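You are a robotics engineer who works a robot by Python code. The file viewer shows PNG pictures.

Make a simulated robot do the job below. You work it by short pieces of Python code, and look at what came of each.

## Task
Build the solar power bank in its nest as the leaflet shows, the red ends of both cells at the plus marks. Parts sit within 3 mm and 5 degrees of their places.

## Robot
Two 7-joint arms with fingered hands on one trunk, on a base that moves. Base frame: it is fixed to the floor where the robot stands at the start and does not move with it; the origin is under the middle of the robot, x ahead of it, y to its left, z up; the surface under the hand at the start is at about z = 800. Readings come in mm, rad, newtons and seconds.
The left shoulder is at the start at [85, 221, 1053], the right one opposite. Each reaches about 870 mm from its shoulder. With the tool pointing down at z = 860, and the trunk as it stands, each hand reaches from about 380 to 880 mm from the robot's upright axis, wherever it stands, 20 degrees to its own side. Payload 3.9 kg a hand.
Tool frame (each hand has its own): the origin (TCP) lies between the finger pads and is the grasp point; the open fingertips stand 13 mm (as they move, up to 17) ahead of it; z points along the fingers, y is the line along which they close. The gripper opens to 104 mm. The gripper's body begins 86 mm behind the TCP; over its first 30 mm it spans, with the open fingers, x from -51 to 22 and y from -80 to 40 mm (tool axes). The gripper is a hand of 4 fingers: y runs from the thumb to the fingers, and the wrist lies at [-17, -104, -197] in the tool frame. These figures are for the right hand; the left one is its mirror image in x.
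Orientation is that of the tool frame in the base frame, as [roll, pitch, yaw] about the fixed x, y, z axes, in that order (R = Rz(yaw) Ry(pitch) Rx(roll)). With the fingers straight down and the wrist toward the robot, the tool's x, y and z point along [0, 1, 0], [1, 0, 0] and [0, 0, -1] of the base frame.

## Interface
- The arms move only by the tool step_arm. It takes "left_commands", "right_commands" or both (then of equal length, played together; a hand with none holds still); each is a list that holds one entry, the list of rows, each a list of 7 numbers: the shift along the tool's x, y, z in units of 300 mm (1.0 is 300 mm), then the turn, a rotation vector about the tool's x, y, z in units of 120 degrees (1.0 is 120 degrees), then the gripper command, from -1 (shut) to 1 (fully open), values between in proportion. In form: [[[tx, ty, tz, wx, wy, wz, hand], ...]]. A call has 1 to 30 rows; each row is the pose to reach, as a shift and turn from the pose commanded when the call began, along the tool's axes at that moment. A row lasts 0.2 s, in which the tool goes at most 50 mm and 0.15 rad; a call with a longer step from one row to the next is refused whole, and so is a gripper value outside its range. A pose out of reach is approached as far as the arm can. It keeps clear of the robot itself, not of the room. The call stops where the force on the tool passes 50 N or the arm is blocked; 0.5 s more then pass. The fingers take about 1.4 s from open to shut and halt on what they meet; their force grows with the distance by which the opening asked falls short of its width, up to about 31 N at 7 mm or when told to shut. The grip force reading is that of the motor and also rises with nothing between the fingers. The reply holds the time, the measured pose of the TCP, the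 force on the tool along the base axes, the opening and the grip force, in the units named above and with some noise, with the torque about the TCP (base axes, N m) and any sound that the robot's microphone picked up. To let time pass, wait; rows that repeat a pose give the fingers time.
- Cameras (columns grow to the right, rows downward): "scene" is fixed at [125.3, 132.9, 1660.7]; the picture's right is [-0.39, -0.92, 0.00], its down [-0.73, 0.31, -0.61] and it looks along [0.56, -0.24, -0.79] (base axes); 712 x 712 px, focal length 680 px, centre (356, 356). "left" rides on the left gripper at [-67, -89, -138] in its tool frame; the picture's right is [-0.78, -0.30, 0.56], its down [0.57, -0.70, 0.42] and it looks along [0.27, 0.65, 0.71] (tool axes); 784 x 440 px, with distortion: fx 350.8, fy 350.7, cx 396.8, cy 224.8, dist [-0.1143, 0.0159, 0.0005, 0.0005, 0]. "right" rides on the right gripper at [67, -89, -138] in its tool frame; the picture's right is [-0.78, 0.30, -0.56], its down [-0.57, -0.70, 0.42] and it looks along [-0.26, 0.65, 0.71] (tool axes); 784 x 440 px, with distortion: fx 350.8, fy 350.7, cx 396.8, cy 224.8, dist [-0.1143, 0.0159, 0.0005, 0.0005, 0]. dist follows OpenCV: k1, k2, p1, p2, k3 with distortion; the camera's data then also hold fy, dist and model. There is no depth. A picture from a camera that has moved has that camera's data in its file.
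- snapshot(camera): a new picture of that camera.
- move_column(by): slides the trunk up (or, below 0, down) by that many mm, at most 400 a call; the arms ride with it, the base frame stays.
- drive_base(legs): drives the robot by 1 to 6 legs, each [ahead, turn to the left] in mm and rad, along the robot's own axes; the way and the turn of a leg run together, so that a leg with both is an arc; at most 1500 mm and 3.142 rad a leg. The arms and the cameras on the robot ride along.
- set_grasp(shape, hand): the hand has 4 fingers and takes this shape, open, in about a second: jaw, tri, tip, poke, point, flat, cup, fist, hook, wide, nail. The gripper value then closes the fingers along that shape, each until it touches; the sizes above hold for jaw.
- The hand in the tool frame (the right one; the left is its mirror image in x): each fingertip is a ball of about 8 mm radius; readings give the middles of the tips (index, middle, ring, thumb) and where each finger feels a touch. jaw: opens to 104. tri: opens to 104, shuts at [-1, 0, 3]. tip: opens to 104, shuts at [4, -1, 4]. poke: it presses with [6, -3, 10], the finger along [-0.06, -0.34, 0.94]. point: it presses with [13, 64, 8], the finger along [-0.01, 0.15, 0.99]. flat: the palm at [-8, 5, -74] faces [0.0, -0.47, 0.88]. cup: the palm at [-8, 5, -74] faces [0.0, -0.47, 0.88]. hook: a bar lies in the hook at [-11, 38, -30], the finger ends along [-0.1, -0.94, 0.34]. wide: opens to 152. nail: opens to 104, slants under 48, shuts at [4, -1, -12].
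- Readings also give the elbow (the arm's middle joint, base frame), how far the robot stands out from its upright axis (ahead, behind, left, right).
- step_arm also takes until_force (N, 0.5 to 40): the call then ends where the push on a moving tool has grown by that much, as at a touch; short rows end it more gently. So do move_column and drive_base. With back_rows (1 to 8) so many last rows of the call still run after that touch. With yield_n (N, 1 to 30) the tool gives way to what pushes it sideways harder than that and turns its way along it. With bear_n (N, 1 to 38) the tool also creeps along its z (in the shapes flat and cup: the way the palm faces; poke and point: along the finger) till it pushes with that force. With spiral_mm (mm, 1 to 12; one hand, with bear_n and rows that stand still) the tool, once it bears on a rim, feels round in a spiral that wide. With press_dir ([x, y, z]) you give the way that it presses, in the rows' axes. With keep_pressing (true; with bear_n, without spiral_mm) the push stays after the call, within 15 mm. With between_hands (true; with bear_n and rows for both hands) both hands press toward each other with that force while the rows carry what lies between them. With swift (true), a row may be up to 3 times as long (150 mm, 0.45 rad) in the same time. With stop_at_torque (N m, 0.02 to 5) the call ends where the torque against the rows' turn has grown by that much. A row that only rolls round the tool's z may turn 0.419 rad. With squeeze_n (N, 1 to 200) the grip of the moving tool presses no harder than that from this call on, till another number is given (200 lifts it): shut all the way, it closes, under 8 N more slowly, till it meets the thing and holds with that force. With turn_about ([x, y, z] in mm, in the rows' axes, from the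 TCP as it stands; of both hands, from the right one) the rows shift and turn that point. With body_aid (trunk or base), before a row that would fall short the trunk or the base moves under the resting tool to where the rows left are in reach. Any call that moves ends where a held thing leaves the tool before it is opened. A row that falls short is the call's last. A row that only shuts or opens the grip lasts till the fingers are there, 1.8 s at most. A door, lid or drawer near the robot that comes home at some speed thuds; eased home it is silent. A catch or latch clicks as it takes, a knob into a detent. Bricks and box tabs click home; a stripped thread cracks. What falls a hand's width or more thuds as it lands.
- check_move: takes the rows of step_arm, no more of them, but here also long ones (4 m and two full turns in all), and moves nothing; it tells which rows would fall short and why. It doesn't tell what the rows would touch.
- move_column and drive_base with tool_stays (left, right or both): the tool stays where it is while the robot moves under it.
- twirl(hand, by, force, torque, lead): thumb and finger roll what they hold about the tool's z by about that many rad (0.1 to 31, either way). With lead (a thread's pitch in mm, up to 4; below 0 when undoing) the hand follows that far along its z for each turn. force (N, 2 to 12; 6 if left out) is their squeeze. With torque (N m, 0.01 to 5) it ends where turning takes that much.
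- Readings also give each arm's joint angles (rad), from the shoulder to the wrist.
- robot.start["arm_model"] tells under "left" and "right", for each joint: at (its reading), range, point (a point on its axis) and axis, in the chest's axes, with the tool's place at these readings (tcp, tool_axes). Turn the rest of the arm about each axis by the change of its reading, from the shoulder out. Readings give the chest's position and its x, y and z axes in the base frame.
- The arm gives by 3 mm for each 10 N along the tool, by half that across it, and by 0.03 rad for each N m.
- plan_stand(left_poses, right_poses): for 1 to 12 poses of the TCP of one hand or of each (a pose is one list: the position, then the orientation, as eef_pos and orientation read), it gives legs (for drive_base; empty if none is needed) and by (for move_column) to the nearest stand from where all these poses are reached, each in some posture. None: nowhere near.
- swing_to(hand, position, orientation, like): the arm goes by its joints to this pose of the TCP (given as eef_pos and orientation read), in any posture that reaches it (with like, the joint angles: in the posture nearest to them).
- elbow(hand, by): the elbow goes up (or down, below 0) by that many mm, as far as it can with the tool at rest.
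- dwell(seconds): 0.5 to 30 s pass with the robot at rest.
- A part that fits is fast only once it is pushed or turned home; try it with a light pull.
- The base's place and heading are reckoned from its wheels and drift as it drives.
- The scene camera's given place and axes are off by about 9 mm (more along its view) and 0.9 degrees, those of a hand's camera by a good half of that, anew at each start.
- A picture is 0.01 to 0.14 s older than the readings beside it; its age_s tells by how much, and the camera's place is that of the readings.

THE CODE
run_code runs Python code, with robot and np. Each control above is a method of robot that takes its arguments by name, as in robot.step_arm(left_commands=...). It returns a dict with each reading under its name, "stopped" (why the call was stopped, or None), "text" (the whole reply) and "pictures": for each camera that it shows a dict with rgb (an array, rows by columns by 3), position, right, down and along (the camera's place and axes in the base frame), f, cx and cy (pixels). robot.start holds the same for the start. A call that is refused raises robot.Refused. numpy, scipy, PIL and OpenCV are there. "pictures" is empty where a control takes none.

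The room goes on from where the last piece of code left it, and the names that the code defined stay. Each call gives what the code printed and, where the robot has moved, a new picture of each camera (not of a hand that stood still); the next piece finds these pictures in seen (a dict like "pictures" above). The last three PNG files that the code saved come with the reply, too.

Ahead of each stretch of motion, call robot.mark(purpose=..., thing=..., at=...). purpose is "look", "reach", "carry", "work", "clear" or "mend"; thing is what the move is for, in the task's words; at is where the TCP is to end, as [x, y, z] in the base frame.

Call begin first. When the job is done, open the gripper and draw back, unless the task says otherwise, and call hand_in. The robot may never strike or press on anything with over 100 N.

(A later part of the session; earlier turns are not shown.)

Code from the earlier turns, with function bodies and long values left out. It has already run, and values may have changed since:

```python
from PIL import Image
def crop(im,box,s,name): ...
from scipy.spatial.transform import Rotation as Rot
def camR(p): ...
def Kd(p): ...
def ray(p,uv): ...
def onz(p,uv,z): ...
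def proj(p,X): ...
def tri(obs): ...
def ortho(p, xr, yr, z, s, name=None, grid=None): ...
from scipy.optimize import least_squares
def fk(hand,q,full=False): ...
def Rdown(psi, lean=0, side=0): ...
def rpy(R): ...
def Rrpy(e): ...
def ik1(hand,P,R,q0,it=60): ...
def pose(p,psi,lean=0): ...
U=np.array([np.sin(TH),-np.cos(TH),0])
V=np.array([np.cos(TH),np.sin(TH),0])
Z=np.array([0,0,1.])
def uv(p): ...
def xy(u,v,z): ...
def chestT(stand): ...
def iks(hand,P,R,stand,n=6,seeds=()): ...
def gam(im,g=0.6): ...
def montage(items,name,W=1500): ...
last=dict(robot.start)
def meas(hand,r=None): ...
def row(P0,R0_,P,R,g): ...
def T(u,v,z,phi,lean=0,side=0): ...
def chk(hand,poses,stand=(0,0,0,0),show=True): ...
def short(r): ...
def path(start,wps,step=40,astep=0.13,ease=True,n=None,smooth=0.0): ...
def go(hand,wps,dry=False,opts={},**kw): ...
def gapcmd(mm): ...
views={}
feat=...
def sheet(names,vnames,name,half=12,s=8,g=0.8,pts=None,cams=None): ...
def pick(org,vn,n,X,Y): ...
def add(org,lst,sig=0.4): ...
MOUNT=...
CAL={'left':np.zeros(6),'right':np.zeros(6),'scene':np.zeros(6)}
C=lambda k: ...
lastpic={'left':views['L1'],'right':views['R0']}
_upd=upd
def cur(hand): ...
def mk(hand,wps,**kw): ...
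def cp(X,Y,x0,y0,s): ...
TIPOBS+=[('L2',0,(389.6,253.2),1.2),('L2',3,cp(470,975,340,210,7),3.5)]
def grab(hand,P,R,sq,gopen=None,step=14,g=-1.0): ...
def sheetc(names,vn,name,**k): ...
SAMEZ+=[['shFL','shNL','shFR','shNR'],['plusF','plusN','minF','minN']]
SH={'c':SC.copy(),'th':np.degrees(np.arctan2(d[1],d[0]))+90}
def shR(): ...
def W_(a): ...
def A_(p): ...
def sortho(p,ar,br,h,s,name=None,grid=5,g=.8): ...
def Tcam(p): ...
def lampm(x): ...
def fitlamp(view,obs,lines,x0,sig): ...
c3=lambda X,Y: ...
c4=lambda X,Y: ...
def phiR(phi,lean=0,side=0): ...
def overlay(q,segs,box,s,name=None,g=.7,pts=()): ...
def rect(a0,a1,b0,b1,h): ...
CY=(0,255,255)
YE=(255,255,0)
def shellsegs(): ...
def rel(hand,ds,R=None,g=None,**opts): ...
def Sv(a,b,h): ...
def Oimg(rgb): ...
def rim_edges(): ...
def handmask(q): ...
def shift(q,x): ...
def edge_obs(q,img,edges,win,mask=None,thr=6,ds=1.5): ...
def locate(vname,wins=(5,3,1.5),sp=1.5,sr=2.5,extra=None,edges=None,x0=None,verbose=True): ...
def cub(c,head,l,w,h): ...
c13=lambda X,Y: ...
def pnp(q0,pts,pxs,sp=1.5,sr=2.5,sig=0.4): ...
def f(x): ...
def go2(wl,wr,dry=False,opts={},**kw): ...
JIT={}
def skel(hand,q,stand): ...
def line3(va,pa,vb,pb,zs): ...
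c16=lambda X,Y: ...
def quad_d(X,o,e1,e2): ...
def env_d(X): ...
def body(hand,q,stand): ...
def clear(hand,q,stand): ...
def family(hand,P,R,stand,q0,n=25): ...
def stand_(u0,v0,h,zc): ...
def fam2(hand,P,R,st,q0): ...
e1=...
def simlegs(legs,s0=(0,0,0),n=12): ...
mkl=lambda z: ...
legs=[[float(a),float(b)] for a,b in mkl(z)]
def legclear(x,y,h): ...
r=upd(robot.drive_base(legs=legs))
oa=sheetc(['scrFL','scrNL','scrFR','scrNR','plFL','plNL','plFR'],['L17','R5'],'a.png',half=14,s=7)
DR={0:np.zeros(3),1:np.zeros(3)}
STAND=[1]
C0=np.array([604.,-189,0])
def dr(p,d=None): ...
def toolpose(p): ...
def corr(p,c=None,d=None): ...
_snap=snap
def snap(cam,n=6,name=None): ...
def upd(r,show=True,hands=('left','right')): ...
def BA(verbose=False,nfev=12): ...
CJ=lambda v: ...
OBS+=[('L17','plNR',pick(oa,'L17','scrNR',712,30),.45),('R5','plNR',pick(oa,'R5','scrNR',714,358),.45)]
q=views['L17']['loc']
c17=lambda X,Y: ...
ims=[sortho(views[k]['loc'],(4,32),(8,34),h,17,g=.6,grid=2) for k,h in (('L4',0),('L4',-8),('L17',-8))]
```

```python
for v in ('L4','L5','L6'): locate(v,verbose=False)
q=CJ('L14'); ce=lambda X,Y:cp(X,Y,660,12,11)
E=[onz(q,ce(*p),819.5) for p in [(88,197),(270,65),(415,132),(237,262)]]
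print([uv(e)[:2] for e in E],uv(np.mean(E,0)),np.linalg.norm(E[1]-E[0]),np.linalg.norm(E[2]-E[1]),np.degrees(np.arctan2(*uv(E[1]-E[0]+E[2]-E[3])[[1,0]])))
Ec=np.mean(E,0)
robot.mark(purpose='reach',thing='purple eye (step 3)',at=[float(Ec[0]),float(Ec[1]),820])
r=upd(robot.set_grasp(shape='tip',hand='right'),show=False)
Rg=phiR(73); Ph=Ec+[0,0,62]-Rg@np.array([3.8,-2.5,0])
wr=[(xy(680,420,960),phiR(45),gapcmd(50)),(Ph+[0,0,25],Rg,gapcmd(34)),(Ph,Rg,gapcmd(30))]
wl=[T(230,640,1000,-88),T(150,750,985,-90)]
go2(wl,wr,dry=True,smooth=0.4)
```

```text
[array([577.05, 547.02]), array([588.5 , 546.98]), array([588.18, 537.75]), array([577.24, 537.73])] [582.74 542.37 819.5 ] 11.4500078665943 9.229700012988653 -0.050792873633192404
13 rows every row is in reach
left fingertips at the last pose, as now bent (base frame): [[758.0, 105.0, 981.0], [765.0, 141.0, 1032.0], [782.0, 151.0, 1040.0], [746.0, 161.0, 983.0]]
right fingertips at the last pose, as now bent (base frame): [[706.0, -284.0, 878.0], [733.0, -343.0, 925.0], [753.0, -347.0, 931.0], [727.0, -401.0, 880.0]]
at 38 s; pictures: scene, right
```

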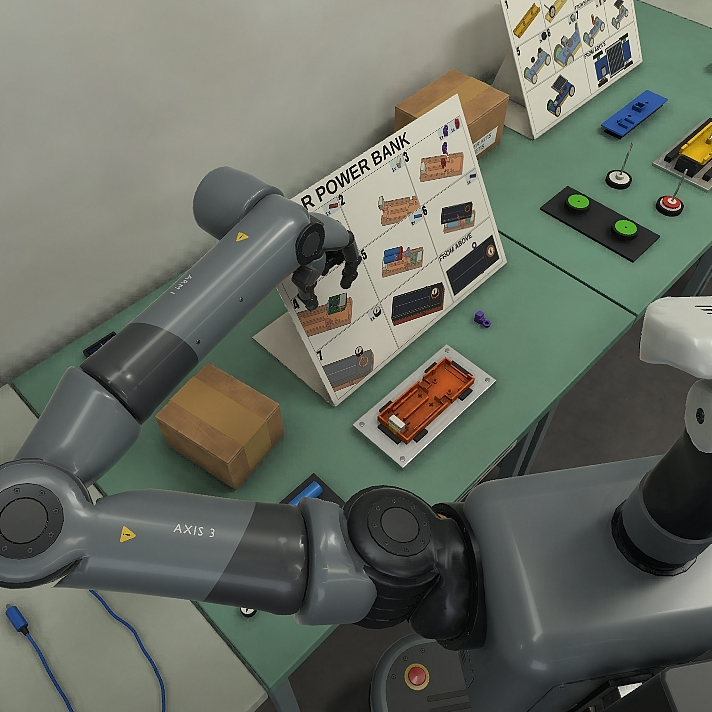

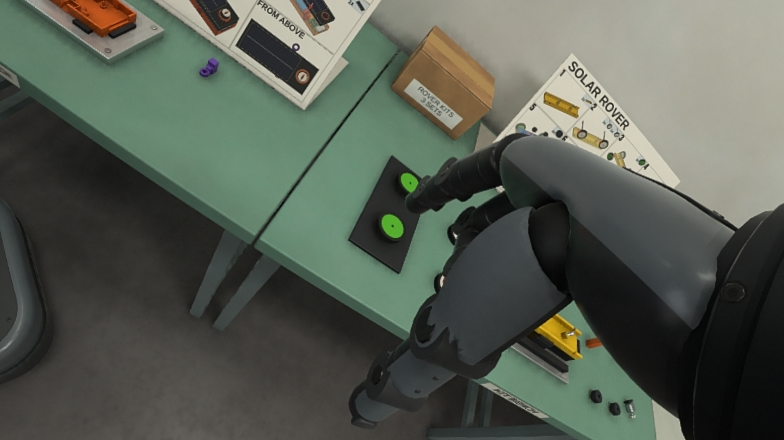

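```python
def curstand():
    x,y,h=last['robot x, y, heading']; c=last['chest position']; ax=np.array(last['chest axes']); d=DR[STAND[0]]
    p=C0+Rot.from_rotvec([0,0,d[2]/1000]).apply(np.array(c)-C0)+[d[0],d[1],0]
    return (p[0],p[1],np.degrees(np.arctan2(ax[0,1],ax[0,0])+d[2]/1000),p[2])
def simpath(hand,ps,q=None,st=None,show=True):
    st=st or curstand(); Rc,tc=chestT(st); q=np.array(last[hand+'_joint angles'] if q is None else q); out=[]
    for p in ps:
        q,e=ik1(hand,Rc.T@(p[0]-tc),Rc.T@p[1],q,30); out.append((clear(hand,q,st),round(e,1),q))
    if show: print(hand,'min clear',min(o[0] for o in out),'end',out[-1][0],'maxerr',max(o[1] for o in out),'q_end',out[-1][2])
    return out
simpath('left',mk('left',wl,smooth=.4)[1]); simpath('right',mk('right',wr,smooth=.4)[1])
r=go2(wl,wr,smooth=0.4)
snap('left',8,'L18'); snap('right',8,'R6')
print(clear('left',last['left_joint angles'],curstand()),clear('right',last['right_joint angles'],curstand()))
crop(gam(views['R6']['rgb'],.7),(280,200,460,400),6,'a.png')
```

```text
left min clear (32, 'leaflet', 'fing') end (95, 'leaflet', 'fing') maxerr 0.0 q_end [ 1.4   2.04 -1.25  1.82  2.42 -1.25 -0.87]
right min clear (45, 'leaflet', 'fing') end (45, 'leaflet', 'fing') maxerr 0.3 q_end [ 1.02  0.62 -0.57  1.6   1.68 -1.65 -0.85]
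t 41.0 stopped: None
left xyz [757.2 133.7 988.2] uvz [153.12 753.51 988.2 ] phi -90.4 zaxis [ 0.01  0.   -1.  ] F [0.0, 0.6, 0.1] gap 38.5 gf 0.1
right xyz [ 722.4 -339.5  880. ] uvz [580.64 547.71 880.  ] phi 73.1 zaxis [-0.  0. -1.] F [-0.4, 0.8, 0.3] gap 29.5 gf 0.0
  > left joints allow a turn about the tool's z of: [1.222, -2.443]
  > right joints allow a turn about the tool's z of: [3.665, -2.094]
   cam-derived uvz [150.94 751.95 987.02] shell [-245.23  259.68  160.42] phi -90.30 [0.0027, 0.0023, -1.0] tips [[-8.9, 26.5, 5.4], [10.9, -3.7, -46.0], [29.6, -7.3, -53.7], [-0.1, -29.0, 3.5]] q [1.367, 2.033, -1.21, 1.805, 2.424, -1.251, -0.88]
   cam-derived uvz [579.82 548.25 879.95] shell [183.14  54.9   53.35] phi 73.26 [-0.0021, 0.0029, -1.0] tips [[8.2, 15.8, 2.7], [-10.8, -3.1, -47.4], [-29.4, -7.0, -55.3], [0.6, -21.0, 2.0]] q [1.019, 0.593, -0.564, 1.593, 1.665, -1.662, -0.852]
(96, 'leaflet', 'fing') (41, 'leaflet', 'fing')
at 41 s; pictures: scene, right, left, a.png
```

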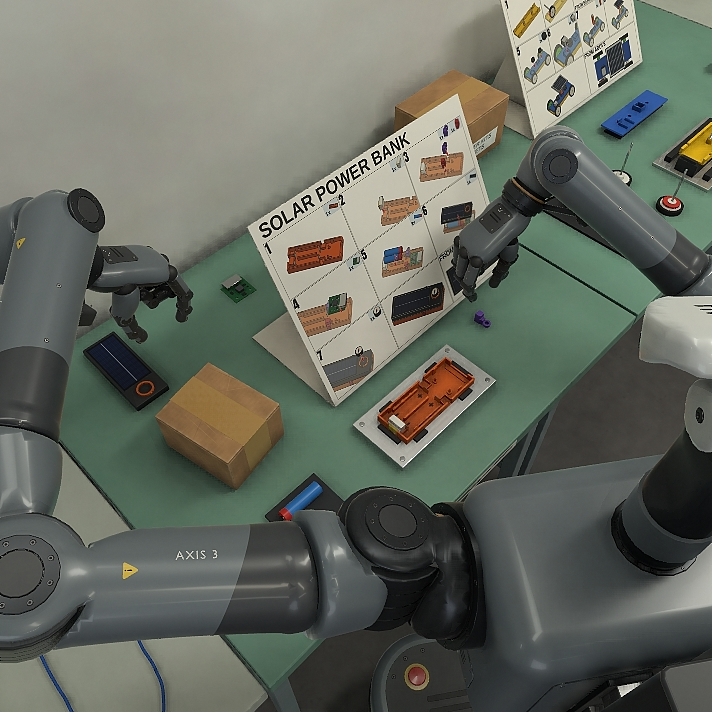

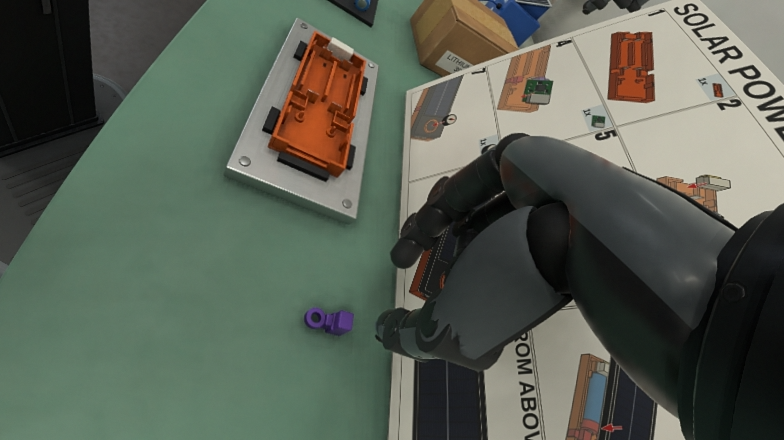

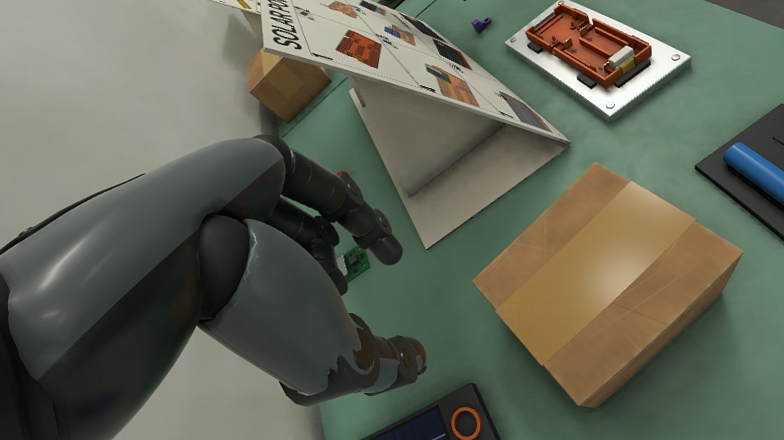

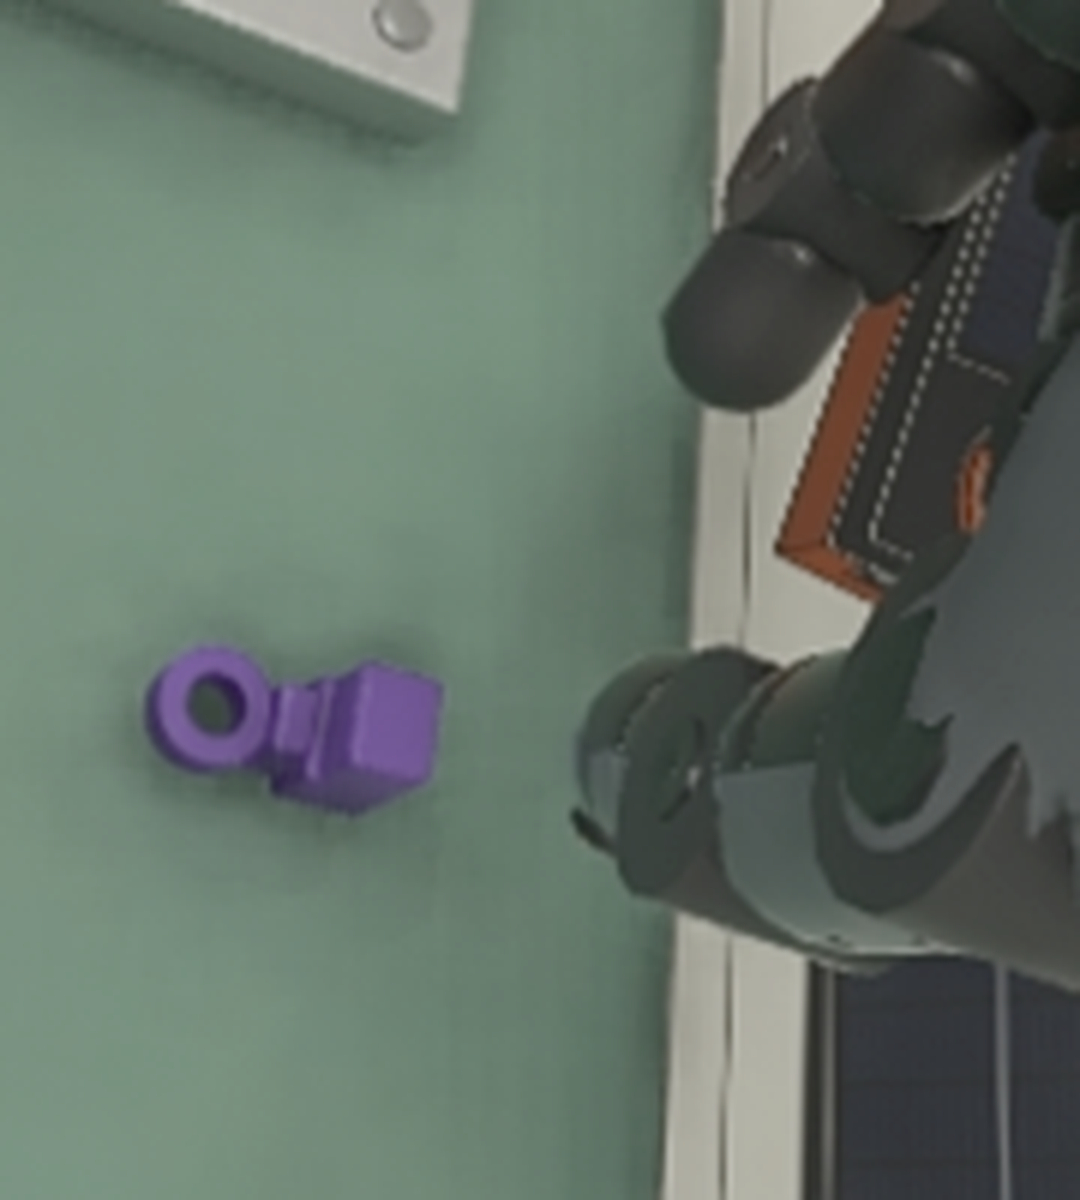

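```python
for i,k in enumerate(['eFL','eFR','eNR','eNL']): feat[k]=E[i]
oa=sheetc(['scrFL','scrNL','scrFR','scrNR','plNL','plFR','plNR'],['R6','L18'],'a.png',half=11,s=9)
ob=sheetc(['eFL','eFR','eNR','eNL','leafBL','matFR','matFL'],['R6','L18','L14'],'b.png',half=11,s=9)
crop(gam(views['R6']['rgb'],.5),(0,0,200,220),5,'c.png')
```

```text
at 41 s; pictures: a.png, b.png, c.png
```

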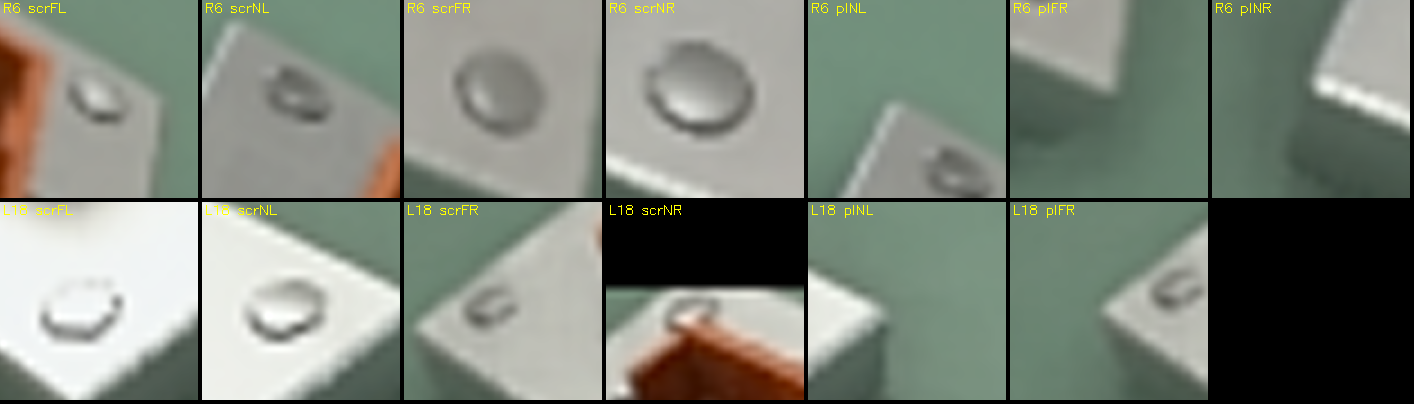

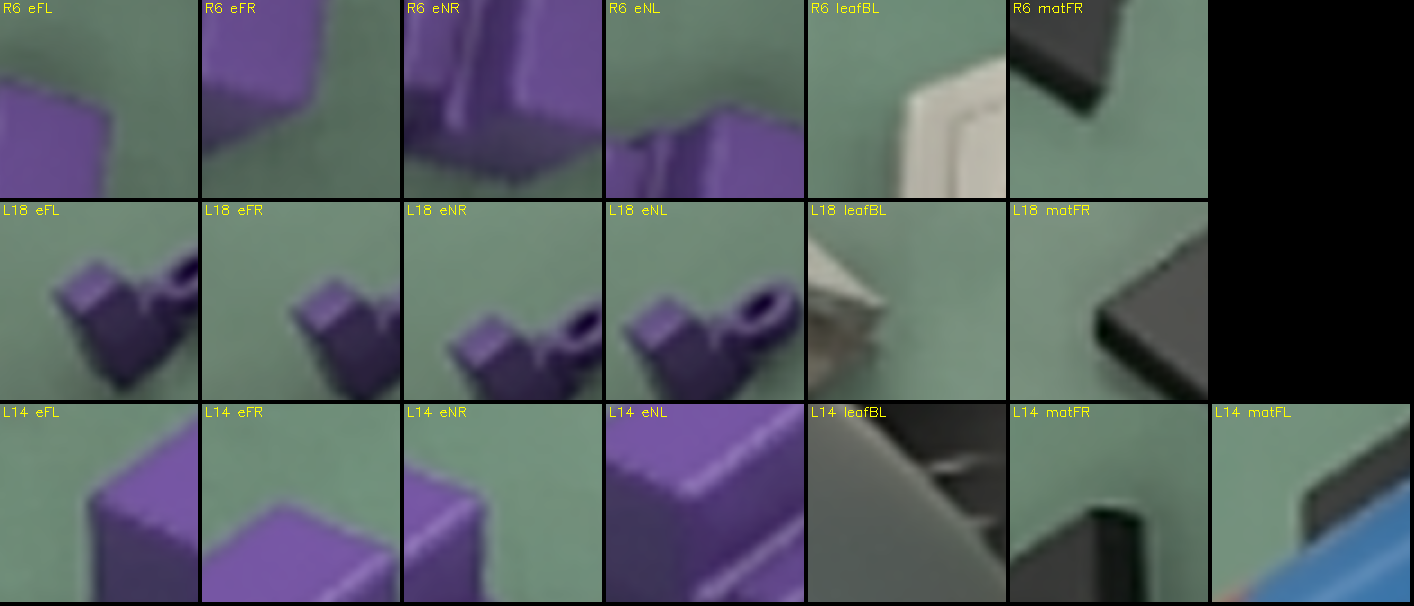

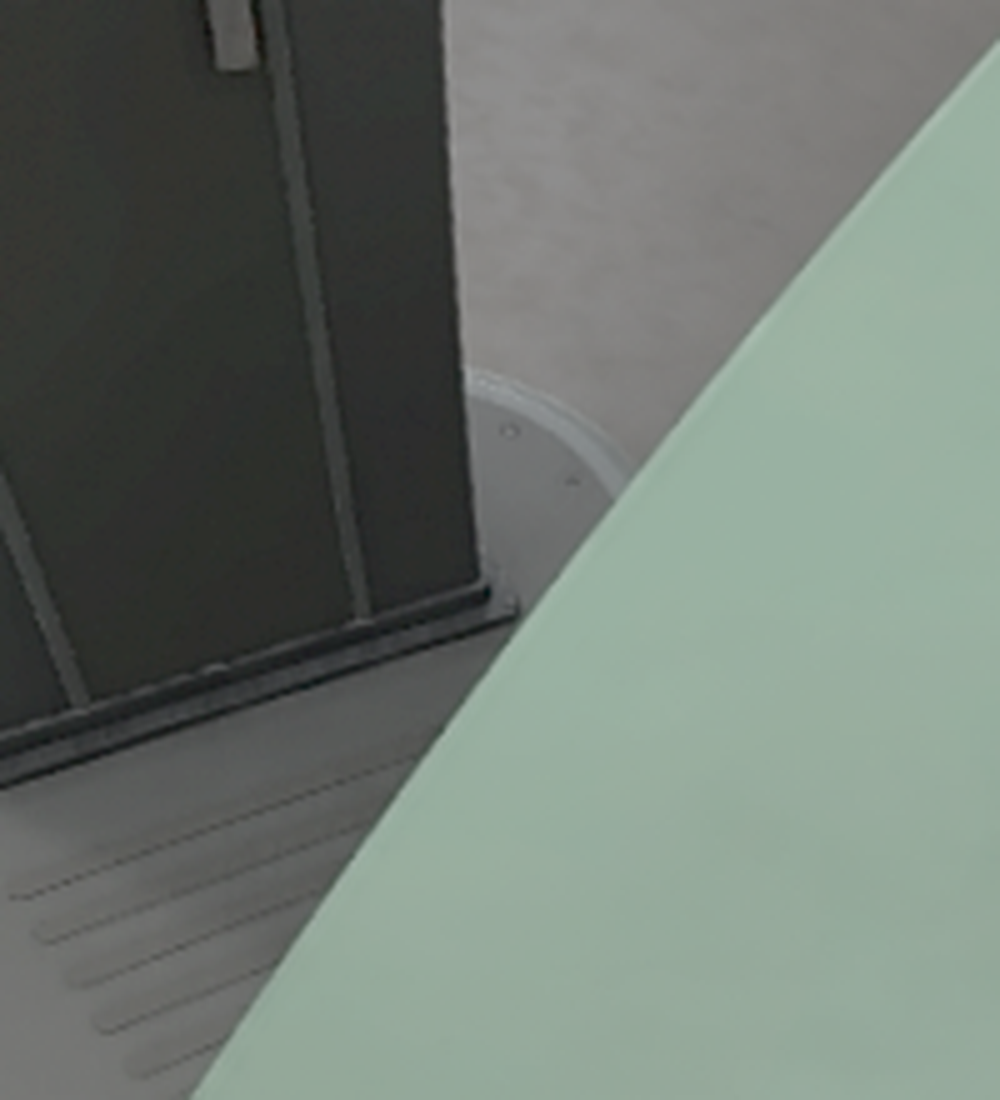

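```python
add(oa,[('R6','scrFL',97,97),('R6','scrNL',298,93),('R6','scrFR',499,91),('R6','scrNR',700,86),('R6','plNL',893,98),('R6','plFR',1118,95),('R6','plNR',1310,89),
 ('L18','scrFL',80,309),('L18','scrNL',287,308),('L18','scrFR',490,305),('L18','plNL',891,314),('L18','plFR',1099,310)],0.45)
add(ob,[('R6','eFL',114,115),('R6','eFR',314,104),('R6','eNR',512,100),('R6','eNL',722,100),('L14','eFL',86,498),('L14','eFR',285,499),('L14','eNR',487,499),('L14','eNL',690,499),
 ('L18','eFL',84,316),('L18','eFR',288,313),('L18','eNR',492,313),('L18','eNL',692,322),('R6','leafBL',907,93),('L18','leafBL',890,305),('R6','matFR',1105,96),('L18','matFR',1096,311)],0.55)
SAMEZ.append(['eFL','eFR','eNR','eNL'])
TIPOBS+=[('R6',0,cp(746,326,280,200,6),1.2),('R6',3,cp(678,750,280,200,6),3.5)]
BA()
E=[feat[k] for k in ['eFL','eFR','eNR','eNL']]; Ec=np.mean(E,0)
print([uv(e) for e in E],uv(Ec),np.degrees(np.arctan2(*uv(E[1]-E[0]+E[2]-E[3])[[1,0]])))
q=CJ('R6'); cr=lambda X,Y:cp(X,Y,280,200,6)
for z in (800,801,802,803): print(z,'foot FR',uv(onz(q,cr(356,816),z)))
for z in (812,813,814): print(z,'step',uv(onz(q,cr(312,779),z)),uv(onz(q,cr(326,680),z)),'neck',uv(onz(q,cr(275,745),z)),uv(onz(q,cr(285,686),z)))
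for z in (811,812,813): print(z,'ring',uv(tri([(q,cr(212,703)),(CJ('L14'),ce(513,455))])[0]))
print('tool',uv(toolpose(views['R6'])[0]),JIT['R6'])
for px in [(97,118),(0,151)]: print('column foot',[ (Rot.from_euler('z',-curstand()[2],degrees=True).apply(onz(q,px,z)-[*curstand()[:2],0])).round() for z in (200,280,350)])
```

```text
left [ 4.12  0.86  5.9   5.5   1.88 -3.07] +- [0.6  0.57 0.94 1.58 1.45 1.43]
right [-4.94  2.93 -8.75 -0.37 -0.37  4.27] +- [0.9  1.01 1.31 2.02 2.1  1.63]
scene [ 2.72 -7.52  9.5  -6.65  5.25  8.64] +- [3.07 4.48 1.78 4.5  2.97 2.3 ]
drift 1 [-1.83  1.51  2.39] [0.78 0.77 1.58]
rms 0.4556858689119107 tips [ 1.43 -0.84 -0.54  0.17 -0.43 -0.34 -0.12  0.23 -1.1   2.38  0.45 -0.8 ] maxjit (np.float64(0.9), 'L14')
shell {'c': array([ 604.12, -188.74,  825.7 ]), 'th': np.float64(21.603015787103928)}
[array([578.16, 547.83, 817.96]), array([589.25, 547.51, 818.08]), array([588.95, 538.17, 818.07]), array([577.93, 538.32, 818.04])] [583.57 542.96 818.04] -1.2253413827956234
800 foot FR [589.43 547.46 800.  ]
801 foot FR [589.72 547.03 801.  ]
802 foot FR [590.   546.59 802.  ]
803 foot FR [590.29 546.16 803.  ]
812 step [590.09 536.65 812.  ] [579.15 536.57 812.  ] neck [587.48 531.93 812.  ] [580.96 532.   812.  ]
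813 step [590.39 536.24 813.  ] [579.51 536.16 813.  ] neck [587.79 531.54 813.  ] [581.3  531.62 813.  ]
814 step [590.69 535.83 814.  ] [579.86 535.75 814.  ] neck [588.1  531.16 814.  ] [581.65 531.23 814.  ]
811 ring [583.3  525.95 807.93]
812 ring [583.3  525.95 807.93]
813 ring [583.3  525.95 807.93]
tool [579.49 547.87 879.95] [ 0.19  0.39 -0.11  0.36 -0.04 -0.69]
column foot [array([-106.,  122.,  200.]), array([-45.,  95., 280.]), array([  8.,  72., 350.])]
column foot [array([-100.,  -83.,  200.]), array([-40., -89., 280.]), array([ 13., -95., 350.])]
at 41 s; pictures: none, as the robot has not moved
```

```python
Rg=phiR(71.5); mid=np.array([3.9,-2.5,3.0]); Pg=Ec+[0,0,-3.5]-Rg@mid
r=go('right',[(Pg+[0,0,15],Rg,gapcmd(24))],step=22)
p=snap('right',8,'R7'); P,R=toolpose(p); q=C('R7')
print('off',uv(P-Pg))
overlay(q,[(YE,E+E[:1])],(320,230,440,350),9,'a.png',pts=[(CY,P+R@p['tips'][0]),(CY,P+R@p['tips'][3])]);
```

```text
t 42.4 stopped: None
right xyz [ 724.7 -342.5  833.8] uvz [584.27 548.75 833.8 ] phi 71.3 zaxis [ 0.01 -0.   -1.  ] F [0.3, 0.2, -0.1] gap 21.3 gf 0.0
  > right joints allow a turn about the tool's z of: [3.491, -2.269]
   cam-derived uvz [582.48 547.51 833.66] shell [185.56  54.27   7.96] phi 71.42 [0.0058, -0.0011, -1.0] tips [[7.3, 18.8, 4.6], [-11.1, -2.5, -46.0], [-29.9, -6.4, -54.4], [0.0, -20.6, 3.3]] q [0.941, 0.592, -0.599, 1.606, 1.599, -1.592, -0.885]
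off [ 0.05  0.06 16.12]
at 42 s; pictures: scene, right, a.png
```

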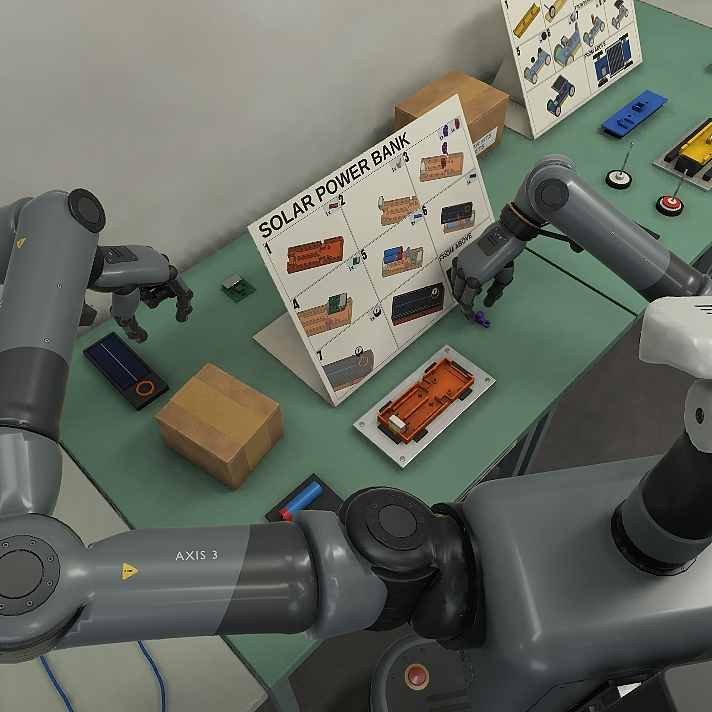

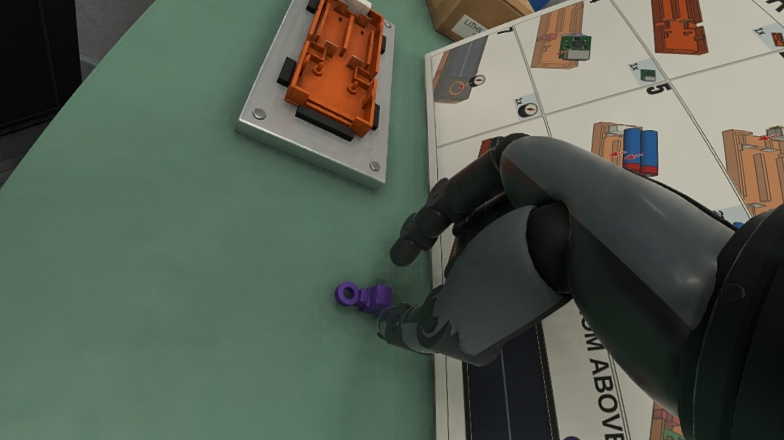

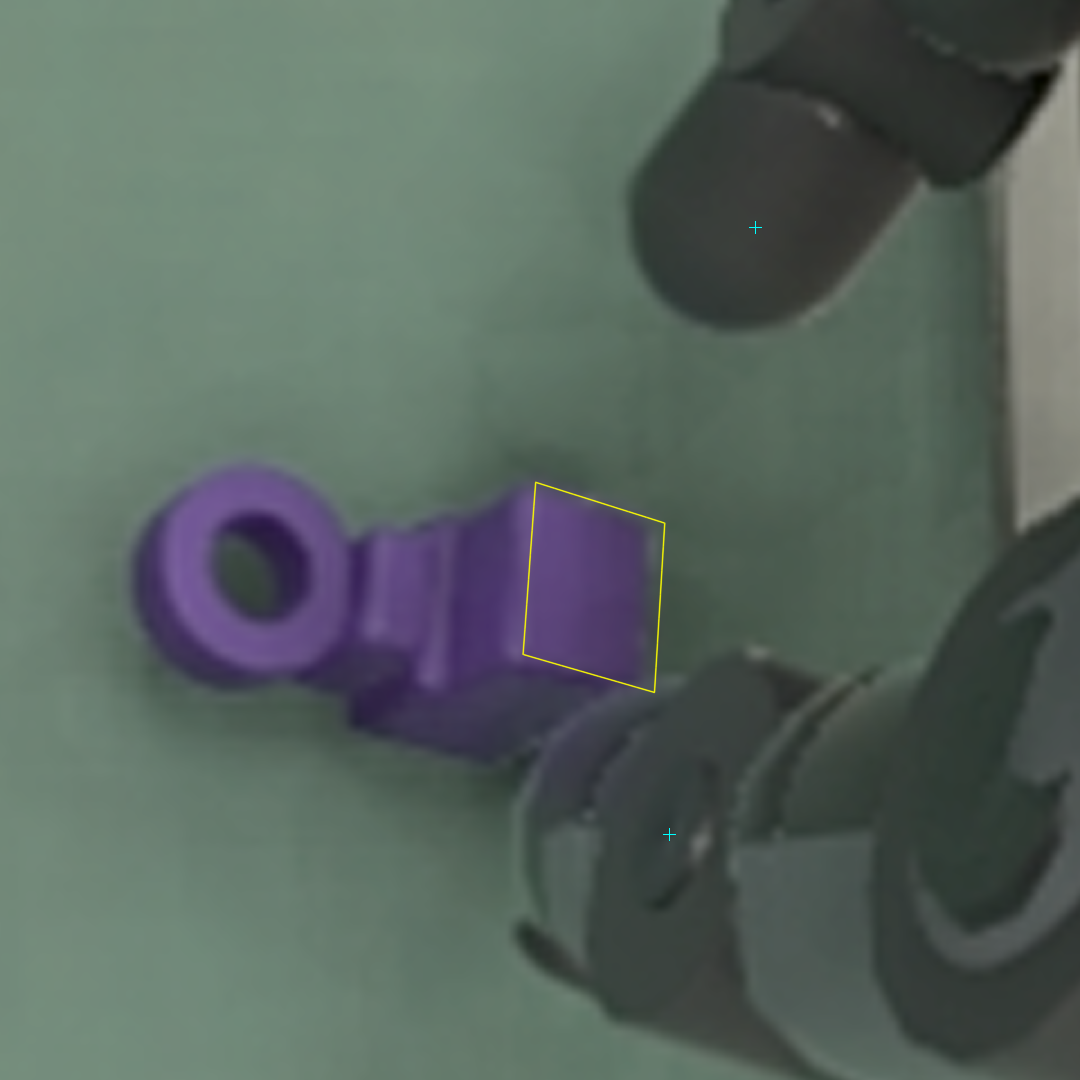

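```python
P0,R0_=cur('right')
r=grab('right',P0+xy(0,-0.6,-15.4),Rg,9,step=10)
p=snap('right',8,'R8')
crop(gam(p['rgb'],.7),(320,230,440,350),9,'a.png')
```

```text
t 45.0 stopped: None
right xyz [ 723.2 -342.3  818.2] uvz [583.54 547.42 818.2 ] phi 71.3 zaxis [-0. -0. -1.] F [-0.9, -0.3, -0.6] gap 4.4 gf 9.2
  > left_mean force: [0.08, 0.16, 0.16]
  > right_mean force: [-0.11, 0.36, 0.25]
  > right_touch: [[5.6, 5.3, 4.2], -, -, [0.8, -5.9, 2.9]]
  > right joints allow a turn about the tool's z of: [3.491, -2.269]
   cam-derived uvz [581.53 545.18 816.77] shell [184.6   51.94  -8.93] phi 71.39 [-0.0034, -0.0035, -1.0] tips [[8.1, 9.1, 5.3], [-11.2, -2.9, -51.3], [-29.9, -7.0, -59.5], [-2.5, -11.5, 3.1]] q [0.918, 0.588, -0.614, 1.602, 1.585, -1.58, -0.899]
at 45 s; pictures: scene, right, a.png
```

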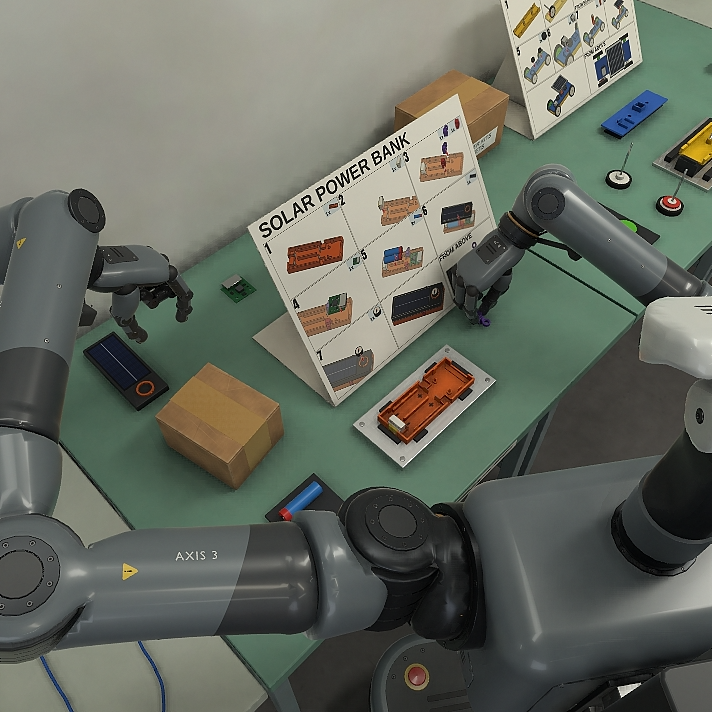

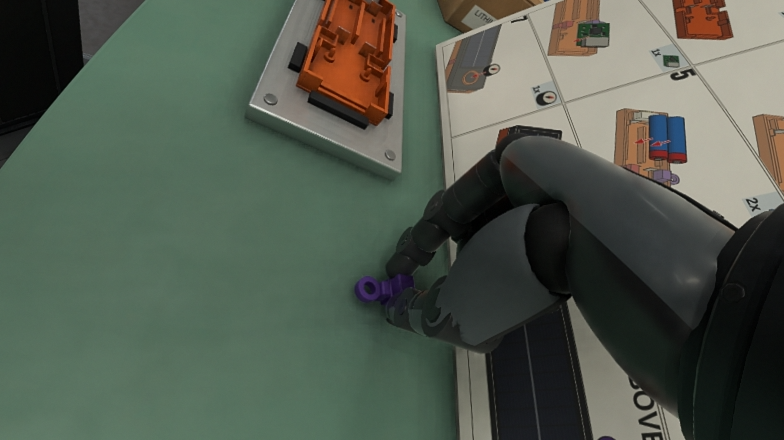

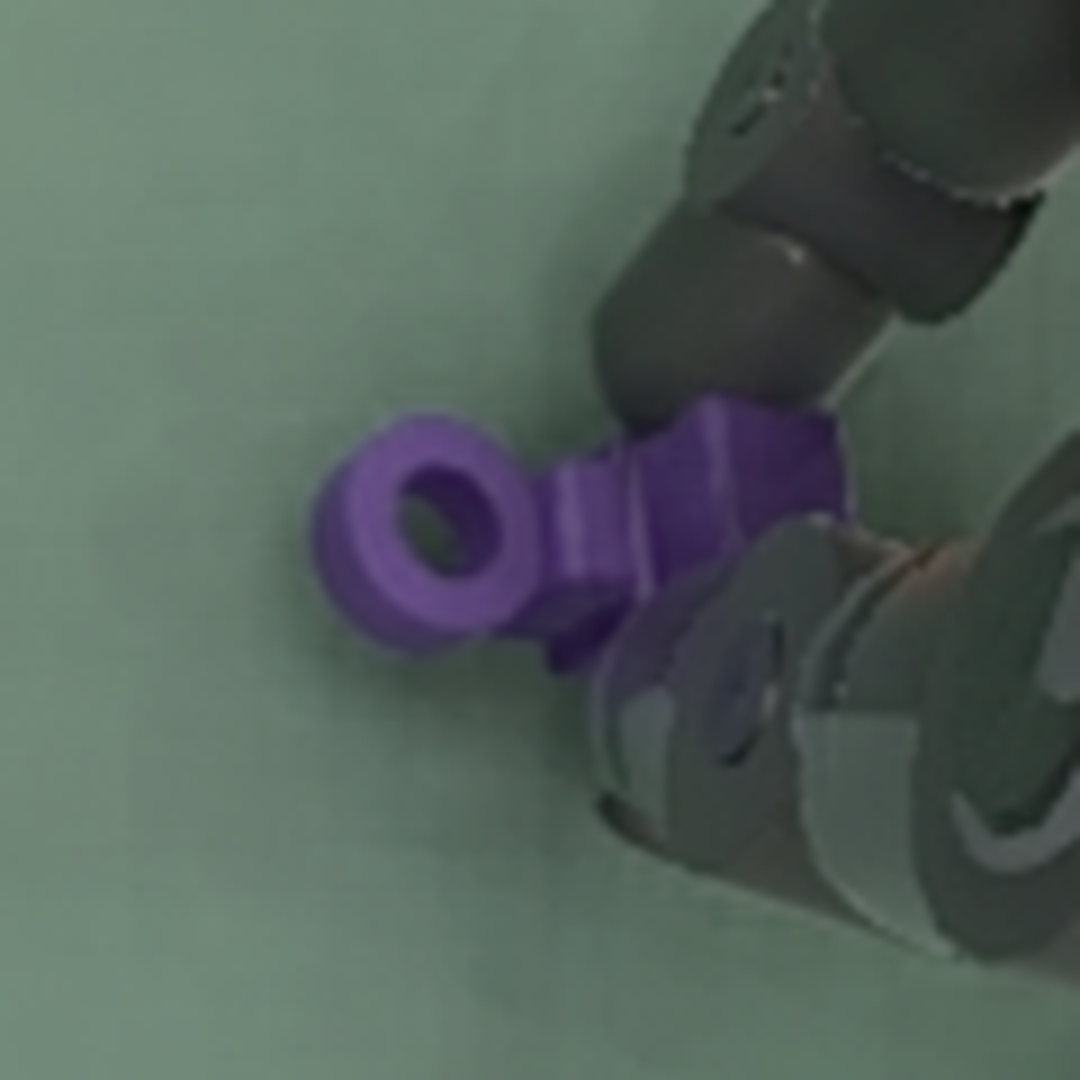

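```python
qa,qb=CJ('L14'),CJ('R6')
pts=dict(SL=(ce(250,385),cr(326,680)),SR=(ce(428,266),cr(312,779)),NL=(ce(352,398),cr(285,686)),NR=(ce(468,320),cr(275,745)),RC=(ce(513,455),cr(212,703)))
for k,(a,b) in pts.items():
    X,e=tri([(qa,a),(qb,b)]); print(k,uv(X)-uv(Ec),round(e[0],2))
for nm,px in (('botFL',ce(98,462)),('botSL',ce(255,542))): print(nm,uv(onz(qa,px,800.2))-uv(Ec))
for nm,px in (('botFR',cr(356,816)),('botSR',cr(271,791))): print(nm,uv(onz(qb,px,800.2))-uv(Ec))
print('ring r',np.linalg.norm(onz(qb,cr(212,645),808)-onz(qb,cr(212,703),808)),np.linalg.norm(onz(qb,cr(212,672),808)-onz(qb,cr(212,703),808)))
for v in ('L4','L5','L6'): locate(v,verbose=False)
ims=[sortho(views[k]['loc'],(4,32),br,h,17,g=.6,grid=2) for k,br,h in (('L6',(8,34),0),('L6',(8,34),-8),('L6',(-34,-8),-8))]
Image.fromarray(np.hstack(ims)).save('b.png')
for phi in (-112,-118,-124):
    print(phi,short(chk('right',[(cur('right')[0]+[0,0,80],cur('right')[1]),T(520,490,910,10),T(460,490,910,-60),T(415,512,880,phi),T(415,512,830,phi)],show=False)))
```

```text
SL [-5.15 -5.44 -7.83] 0.21
SR [ 5.87 -5.43 -8.2 ] 0.0
NL [ -3.31 -10.04  -7.75] 0.25
NR [  3.4  -10.36  -7.52] 0.1
RC [ -0.27 -17.01 -10.11] 0.28
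botFL [ -5.46   4.71 -17.84]
botSL [ -5.36  -5.88 -17.84]
botFR [  5.91   4.42 -17.84]
botSR [  5.35  -6.1  -17.84]
ring r 6.32310098392055 3.362889403432101
-112 r4,5:3.0
-118 r4,5:2.0
-124 ok
at 45 s; pictures: scene, b.png
```

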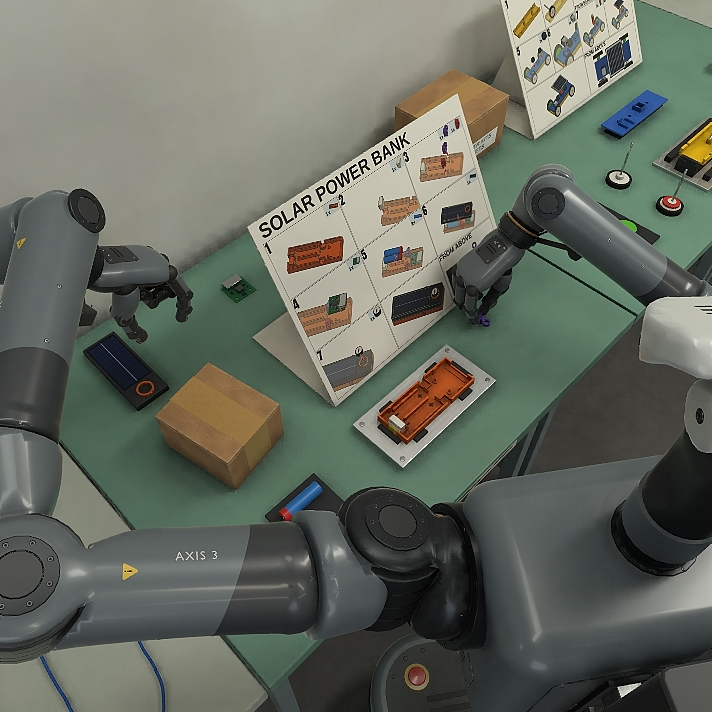

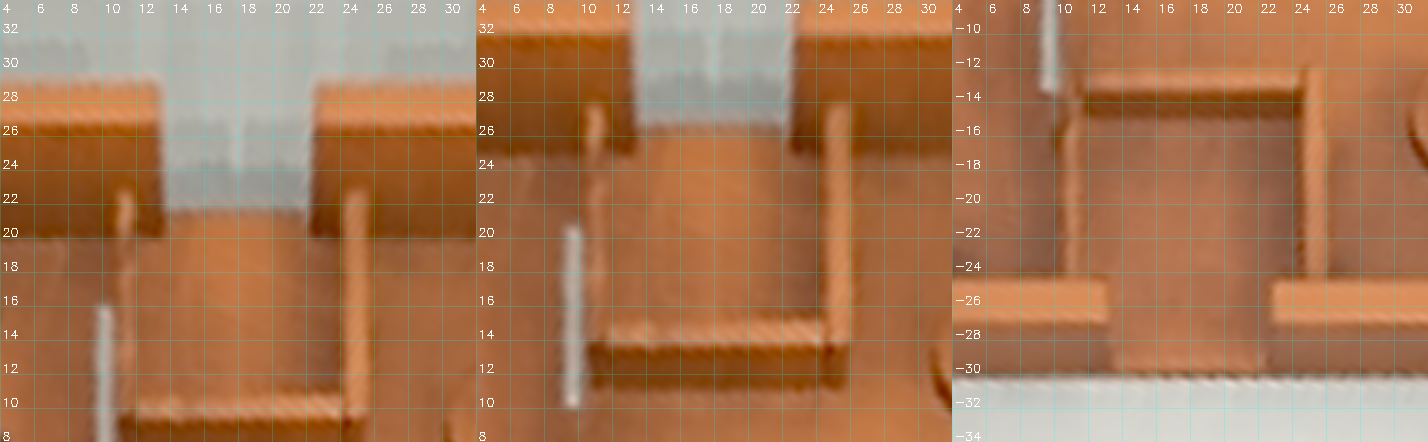

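```python
# eye model: origin top centre, y toward the ring, z up, x = y cross z (right when looking toward the ring)
EYE=dict(eNL=(5.55,4.7,0),eNR=(-5.55,4.7,0),eFL=(5.55,-4.7,0),eFR=(-5.55,-4.7,0),SL=(5.55,5.6,-8),SR=(-5.55,5.6,-8),NL=(3.4,10.2,-7.7),NR=(-3.4,10.2,-7.7),RC=(0,17,-10.1),botSR=(-5.5,6.1,-17.8),botSL=(5.5,6.1,-17.8),botFR=(-5.6,-4.7,-17.8),botFL=(5.6,-4.7,-17.8))
def fitpart(view,model,obs,t0,R0_,st=(3,3,.5),sr=(2,2,15),lines=()):
    """pose of a part in the tool frame; R0_ part axes in tool frame; sr in deg about the part's own axes"""
    q=Tcam(views[view])
    def pose(x): return t0+x[:3],R0_@Rot.from_rotvec(x[3:]).as_matrix()
    def f(x):
        t,R=pose(x); r=[(proj(q,t+R@np.array(model[k],float))[0]-px)/(0.25 if k.endswith('C') else 0.5) for k,px in obs.items()]
        for (k1,k2),px in lines:
            a,b=proj(q,[t+R@np.array(model[k1],float),t+R@np.array(model[k2],float)]); d=(b-a)/np.linalg.norm(b-a); r.append([(d[0]*(px[1]-a[1])-d[1]*(px[0]-a[0]))/0.3])
        r.append(x/np.r_[st,np.radians(sr)]); return np.concatenate(r)
    s=least_squares(f,np.zeros(6)); t,R=pose(s.x)
    print(view,'t',t,'drot deg',np.degrees(s.x[3:]),'res',s.fun.round(1)); return t,R
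P,R=toolpose(views['R8']); Rw=np.array([-U,-V,Z]).T
t0=R.T@(Ec-P); print(t0)
c8=lambda X,Y:cp(X,Y,320,230,9)
te,Re=fitpart('R8',EYE,dict(RC=c8(449,519),eNL=c8(712,396),eFL=c8(834,417),SL=c8(622,445),NL=c8(563,463),NR=c8(572,582),botSR=c8(549,672)),t0,R.T@Rw,st=(3,3,.8))
def toolfor(t,Rp,pos,Rw):  # tool pose that puts the part at pos, Rw
    R=Rw@Rp.T; return np.array(pos)-R@t,R
def phiof(R): return np.degrees(np.arctan2(R[1,1],R[0,1]))-SH['th']
Pp,Rp=toolfor(te,Re,W_((17.7,19.7,6)),shR()); print(A_(Pp),phiof(Rp),Rp[:,2])
phi=phiof(Rp); P0,R0_=cur('right'); Rp=phiR(phi)
for mids in ([T(530,500,890,15),T(460,490,890,-55)],[T(540,520,890,15),T(470,520,890,-55)],[T(560,530,890,0),T(500,520,890,-70)]):
    wr=[(P0+[0,0,45],R0_)]+mids+[(Pp+[0,0,50],Rp),(Pp+[0,0,35],Rp)]
    ps=go('right',wr,dry=True,smooth=0.3,astep=0.142,step=45); simpath('right',ps)
```

```text
[ 1.46 -2.64 -1.26]
R8 t [ 1.67 -0.14 -0.61] drot deg [0.73 2.36 7.64] res [-1.1  0.9  0.1 -0.1  1.9 -0.2  0.5 -0.6  0.3  0.5  0.5 -1.2 -0.9 -0.3  0.1  0.8  0.8  0.4  1.2  0.5]
[17.11 18.13  5.39] -116.14899364104166 [ 0.   -0.04 -1.  ]
26 rows; right hand would fall short: row 25, 26 (row 25: joint 6, 7 at its end (1 is at the shoulder); short by 1.0 mm and 0.192 rad; another posture of the arm reaches the last pose; with body_aid the robot looks for a place from which the rows are in reach)
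right min clear (22, 'leaflet', 'fing') end (50, 'leaflet', 'cam') maxerr 0.3 q_end [ 2.27  0.23 -1.8   1.7   2.16 -1.61  3.  ]
26 rows; right hand would fall short: row 25, 26 (row 25: joint 6, 7 at its end (1 is at the shoulder); short by 2.0 mm and 0.192 rad; another posture of the arm reaches the last pose; with body_aid the robot looks for a place from which the rows are in reach)
right min clear (22, 'leaflet', 'fing') end (50, 'leaflet', 'cam') maxerr 0.2 q_end [ 2.27  0.23 -1.8   1.7   2.16 -1.61  3.  ]
26 rows; right hand would fall short: row 25, 26 (row 25: joint 6, 7 at its end (1 is at the shoulder); short by 2.0 mm and 0.192 rad; another posture of the arm reaches the last pose; with body_aid the robot looks for a place from which the rows are in reach)
right min clear (22, 'leaflet', 'fing') end (50, 'leaflet', 'cam') maxerr 0.2 q_end [ 2.27  0.23 -1.81  1.7   2.16 -1.6   3.  ]
at 45 s; pictures: scene
```

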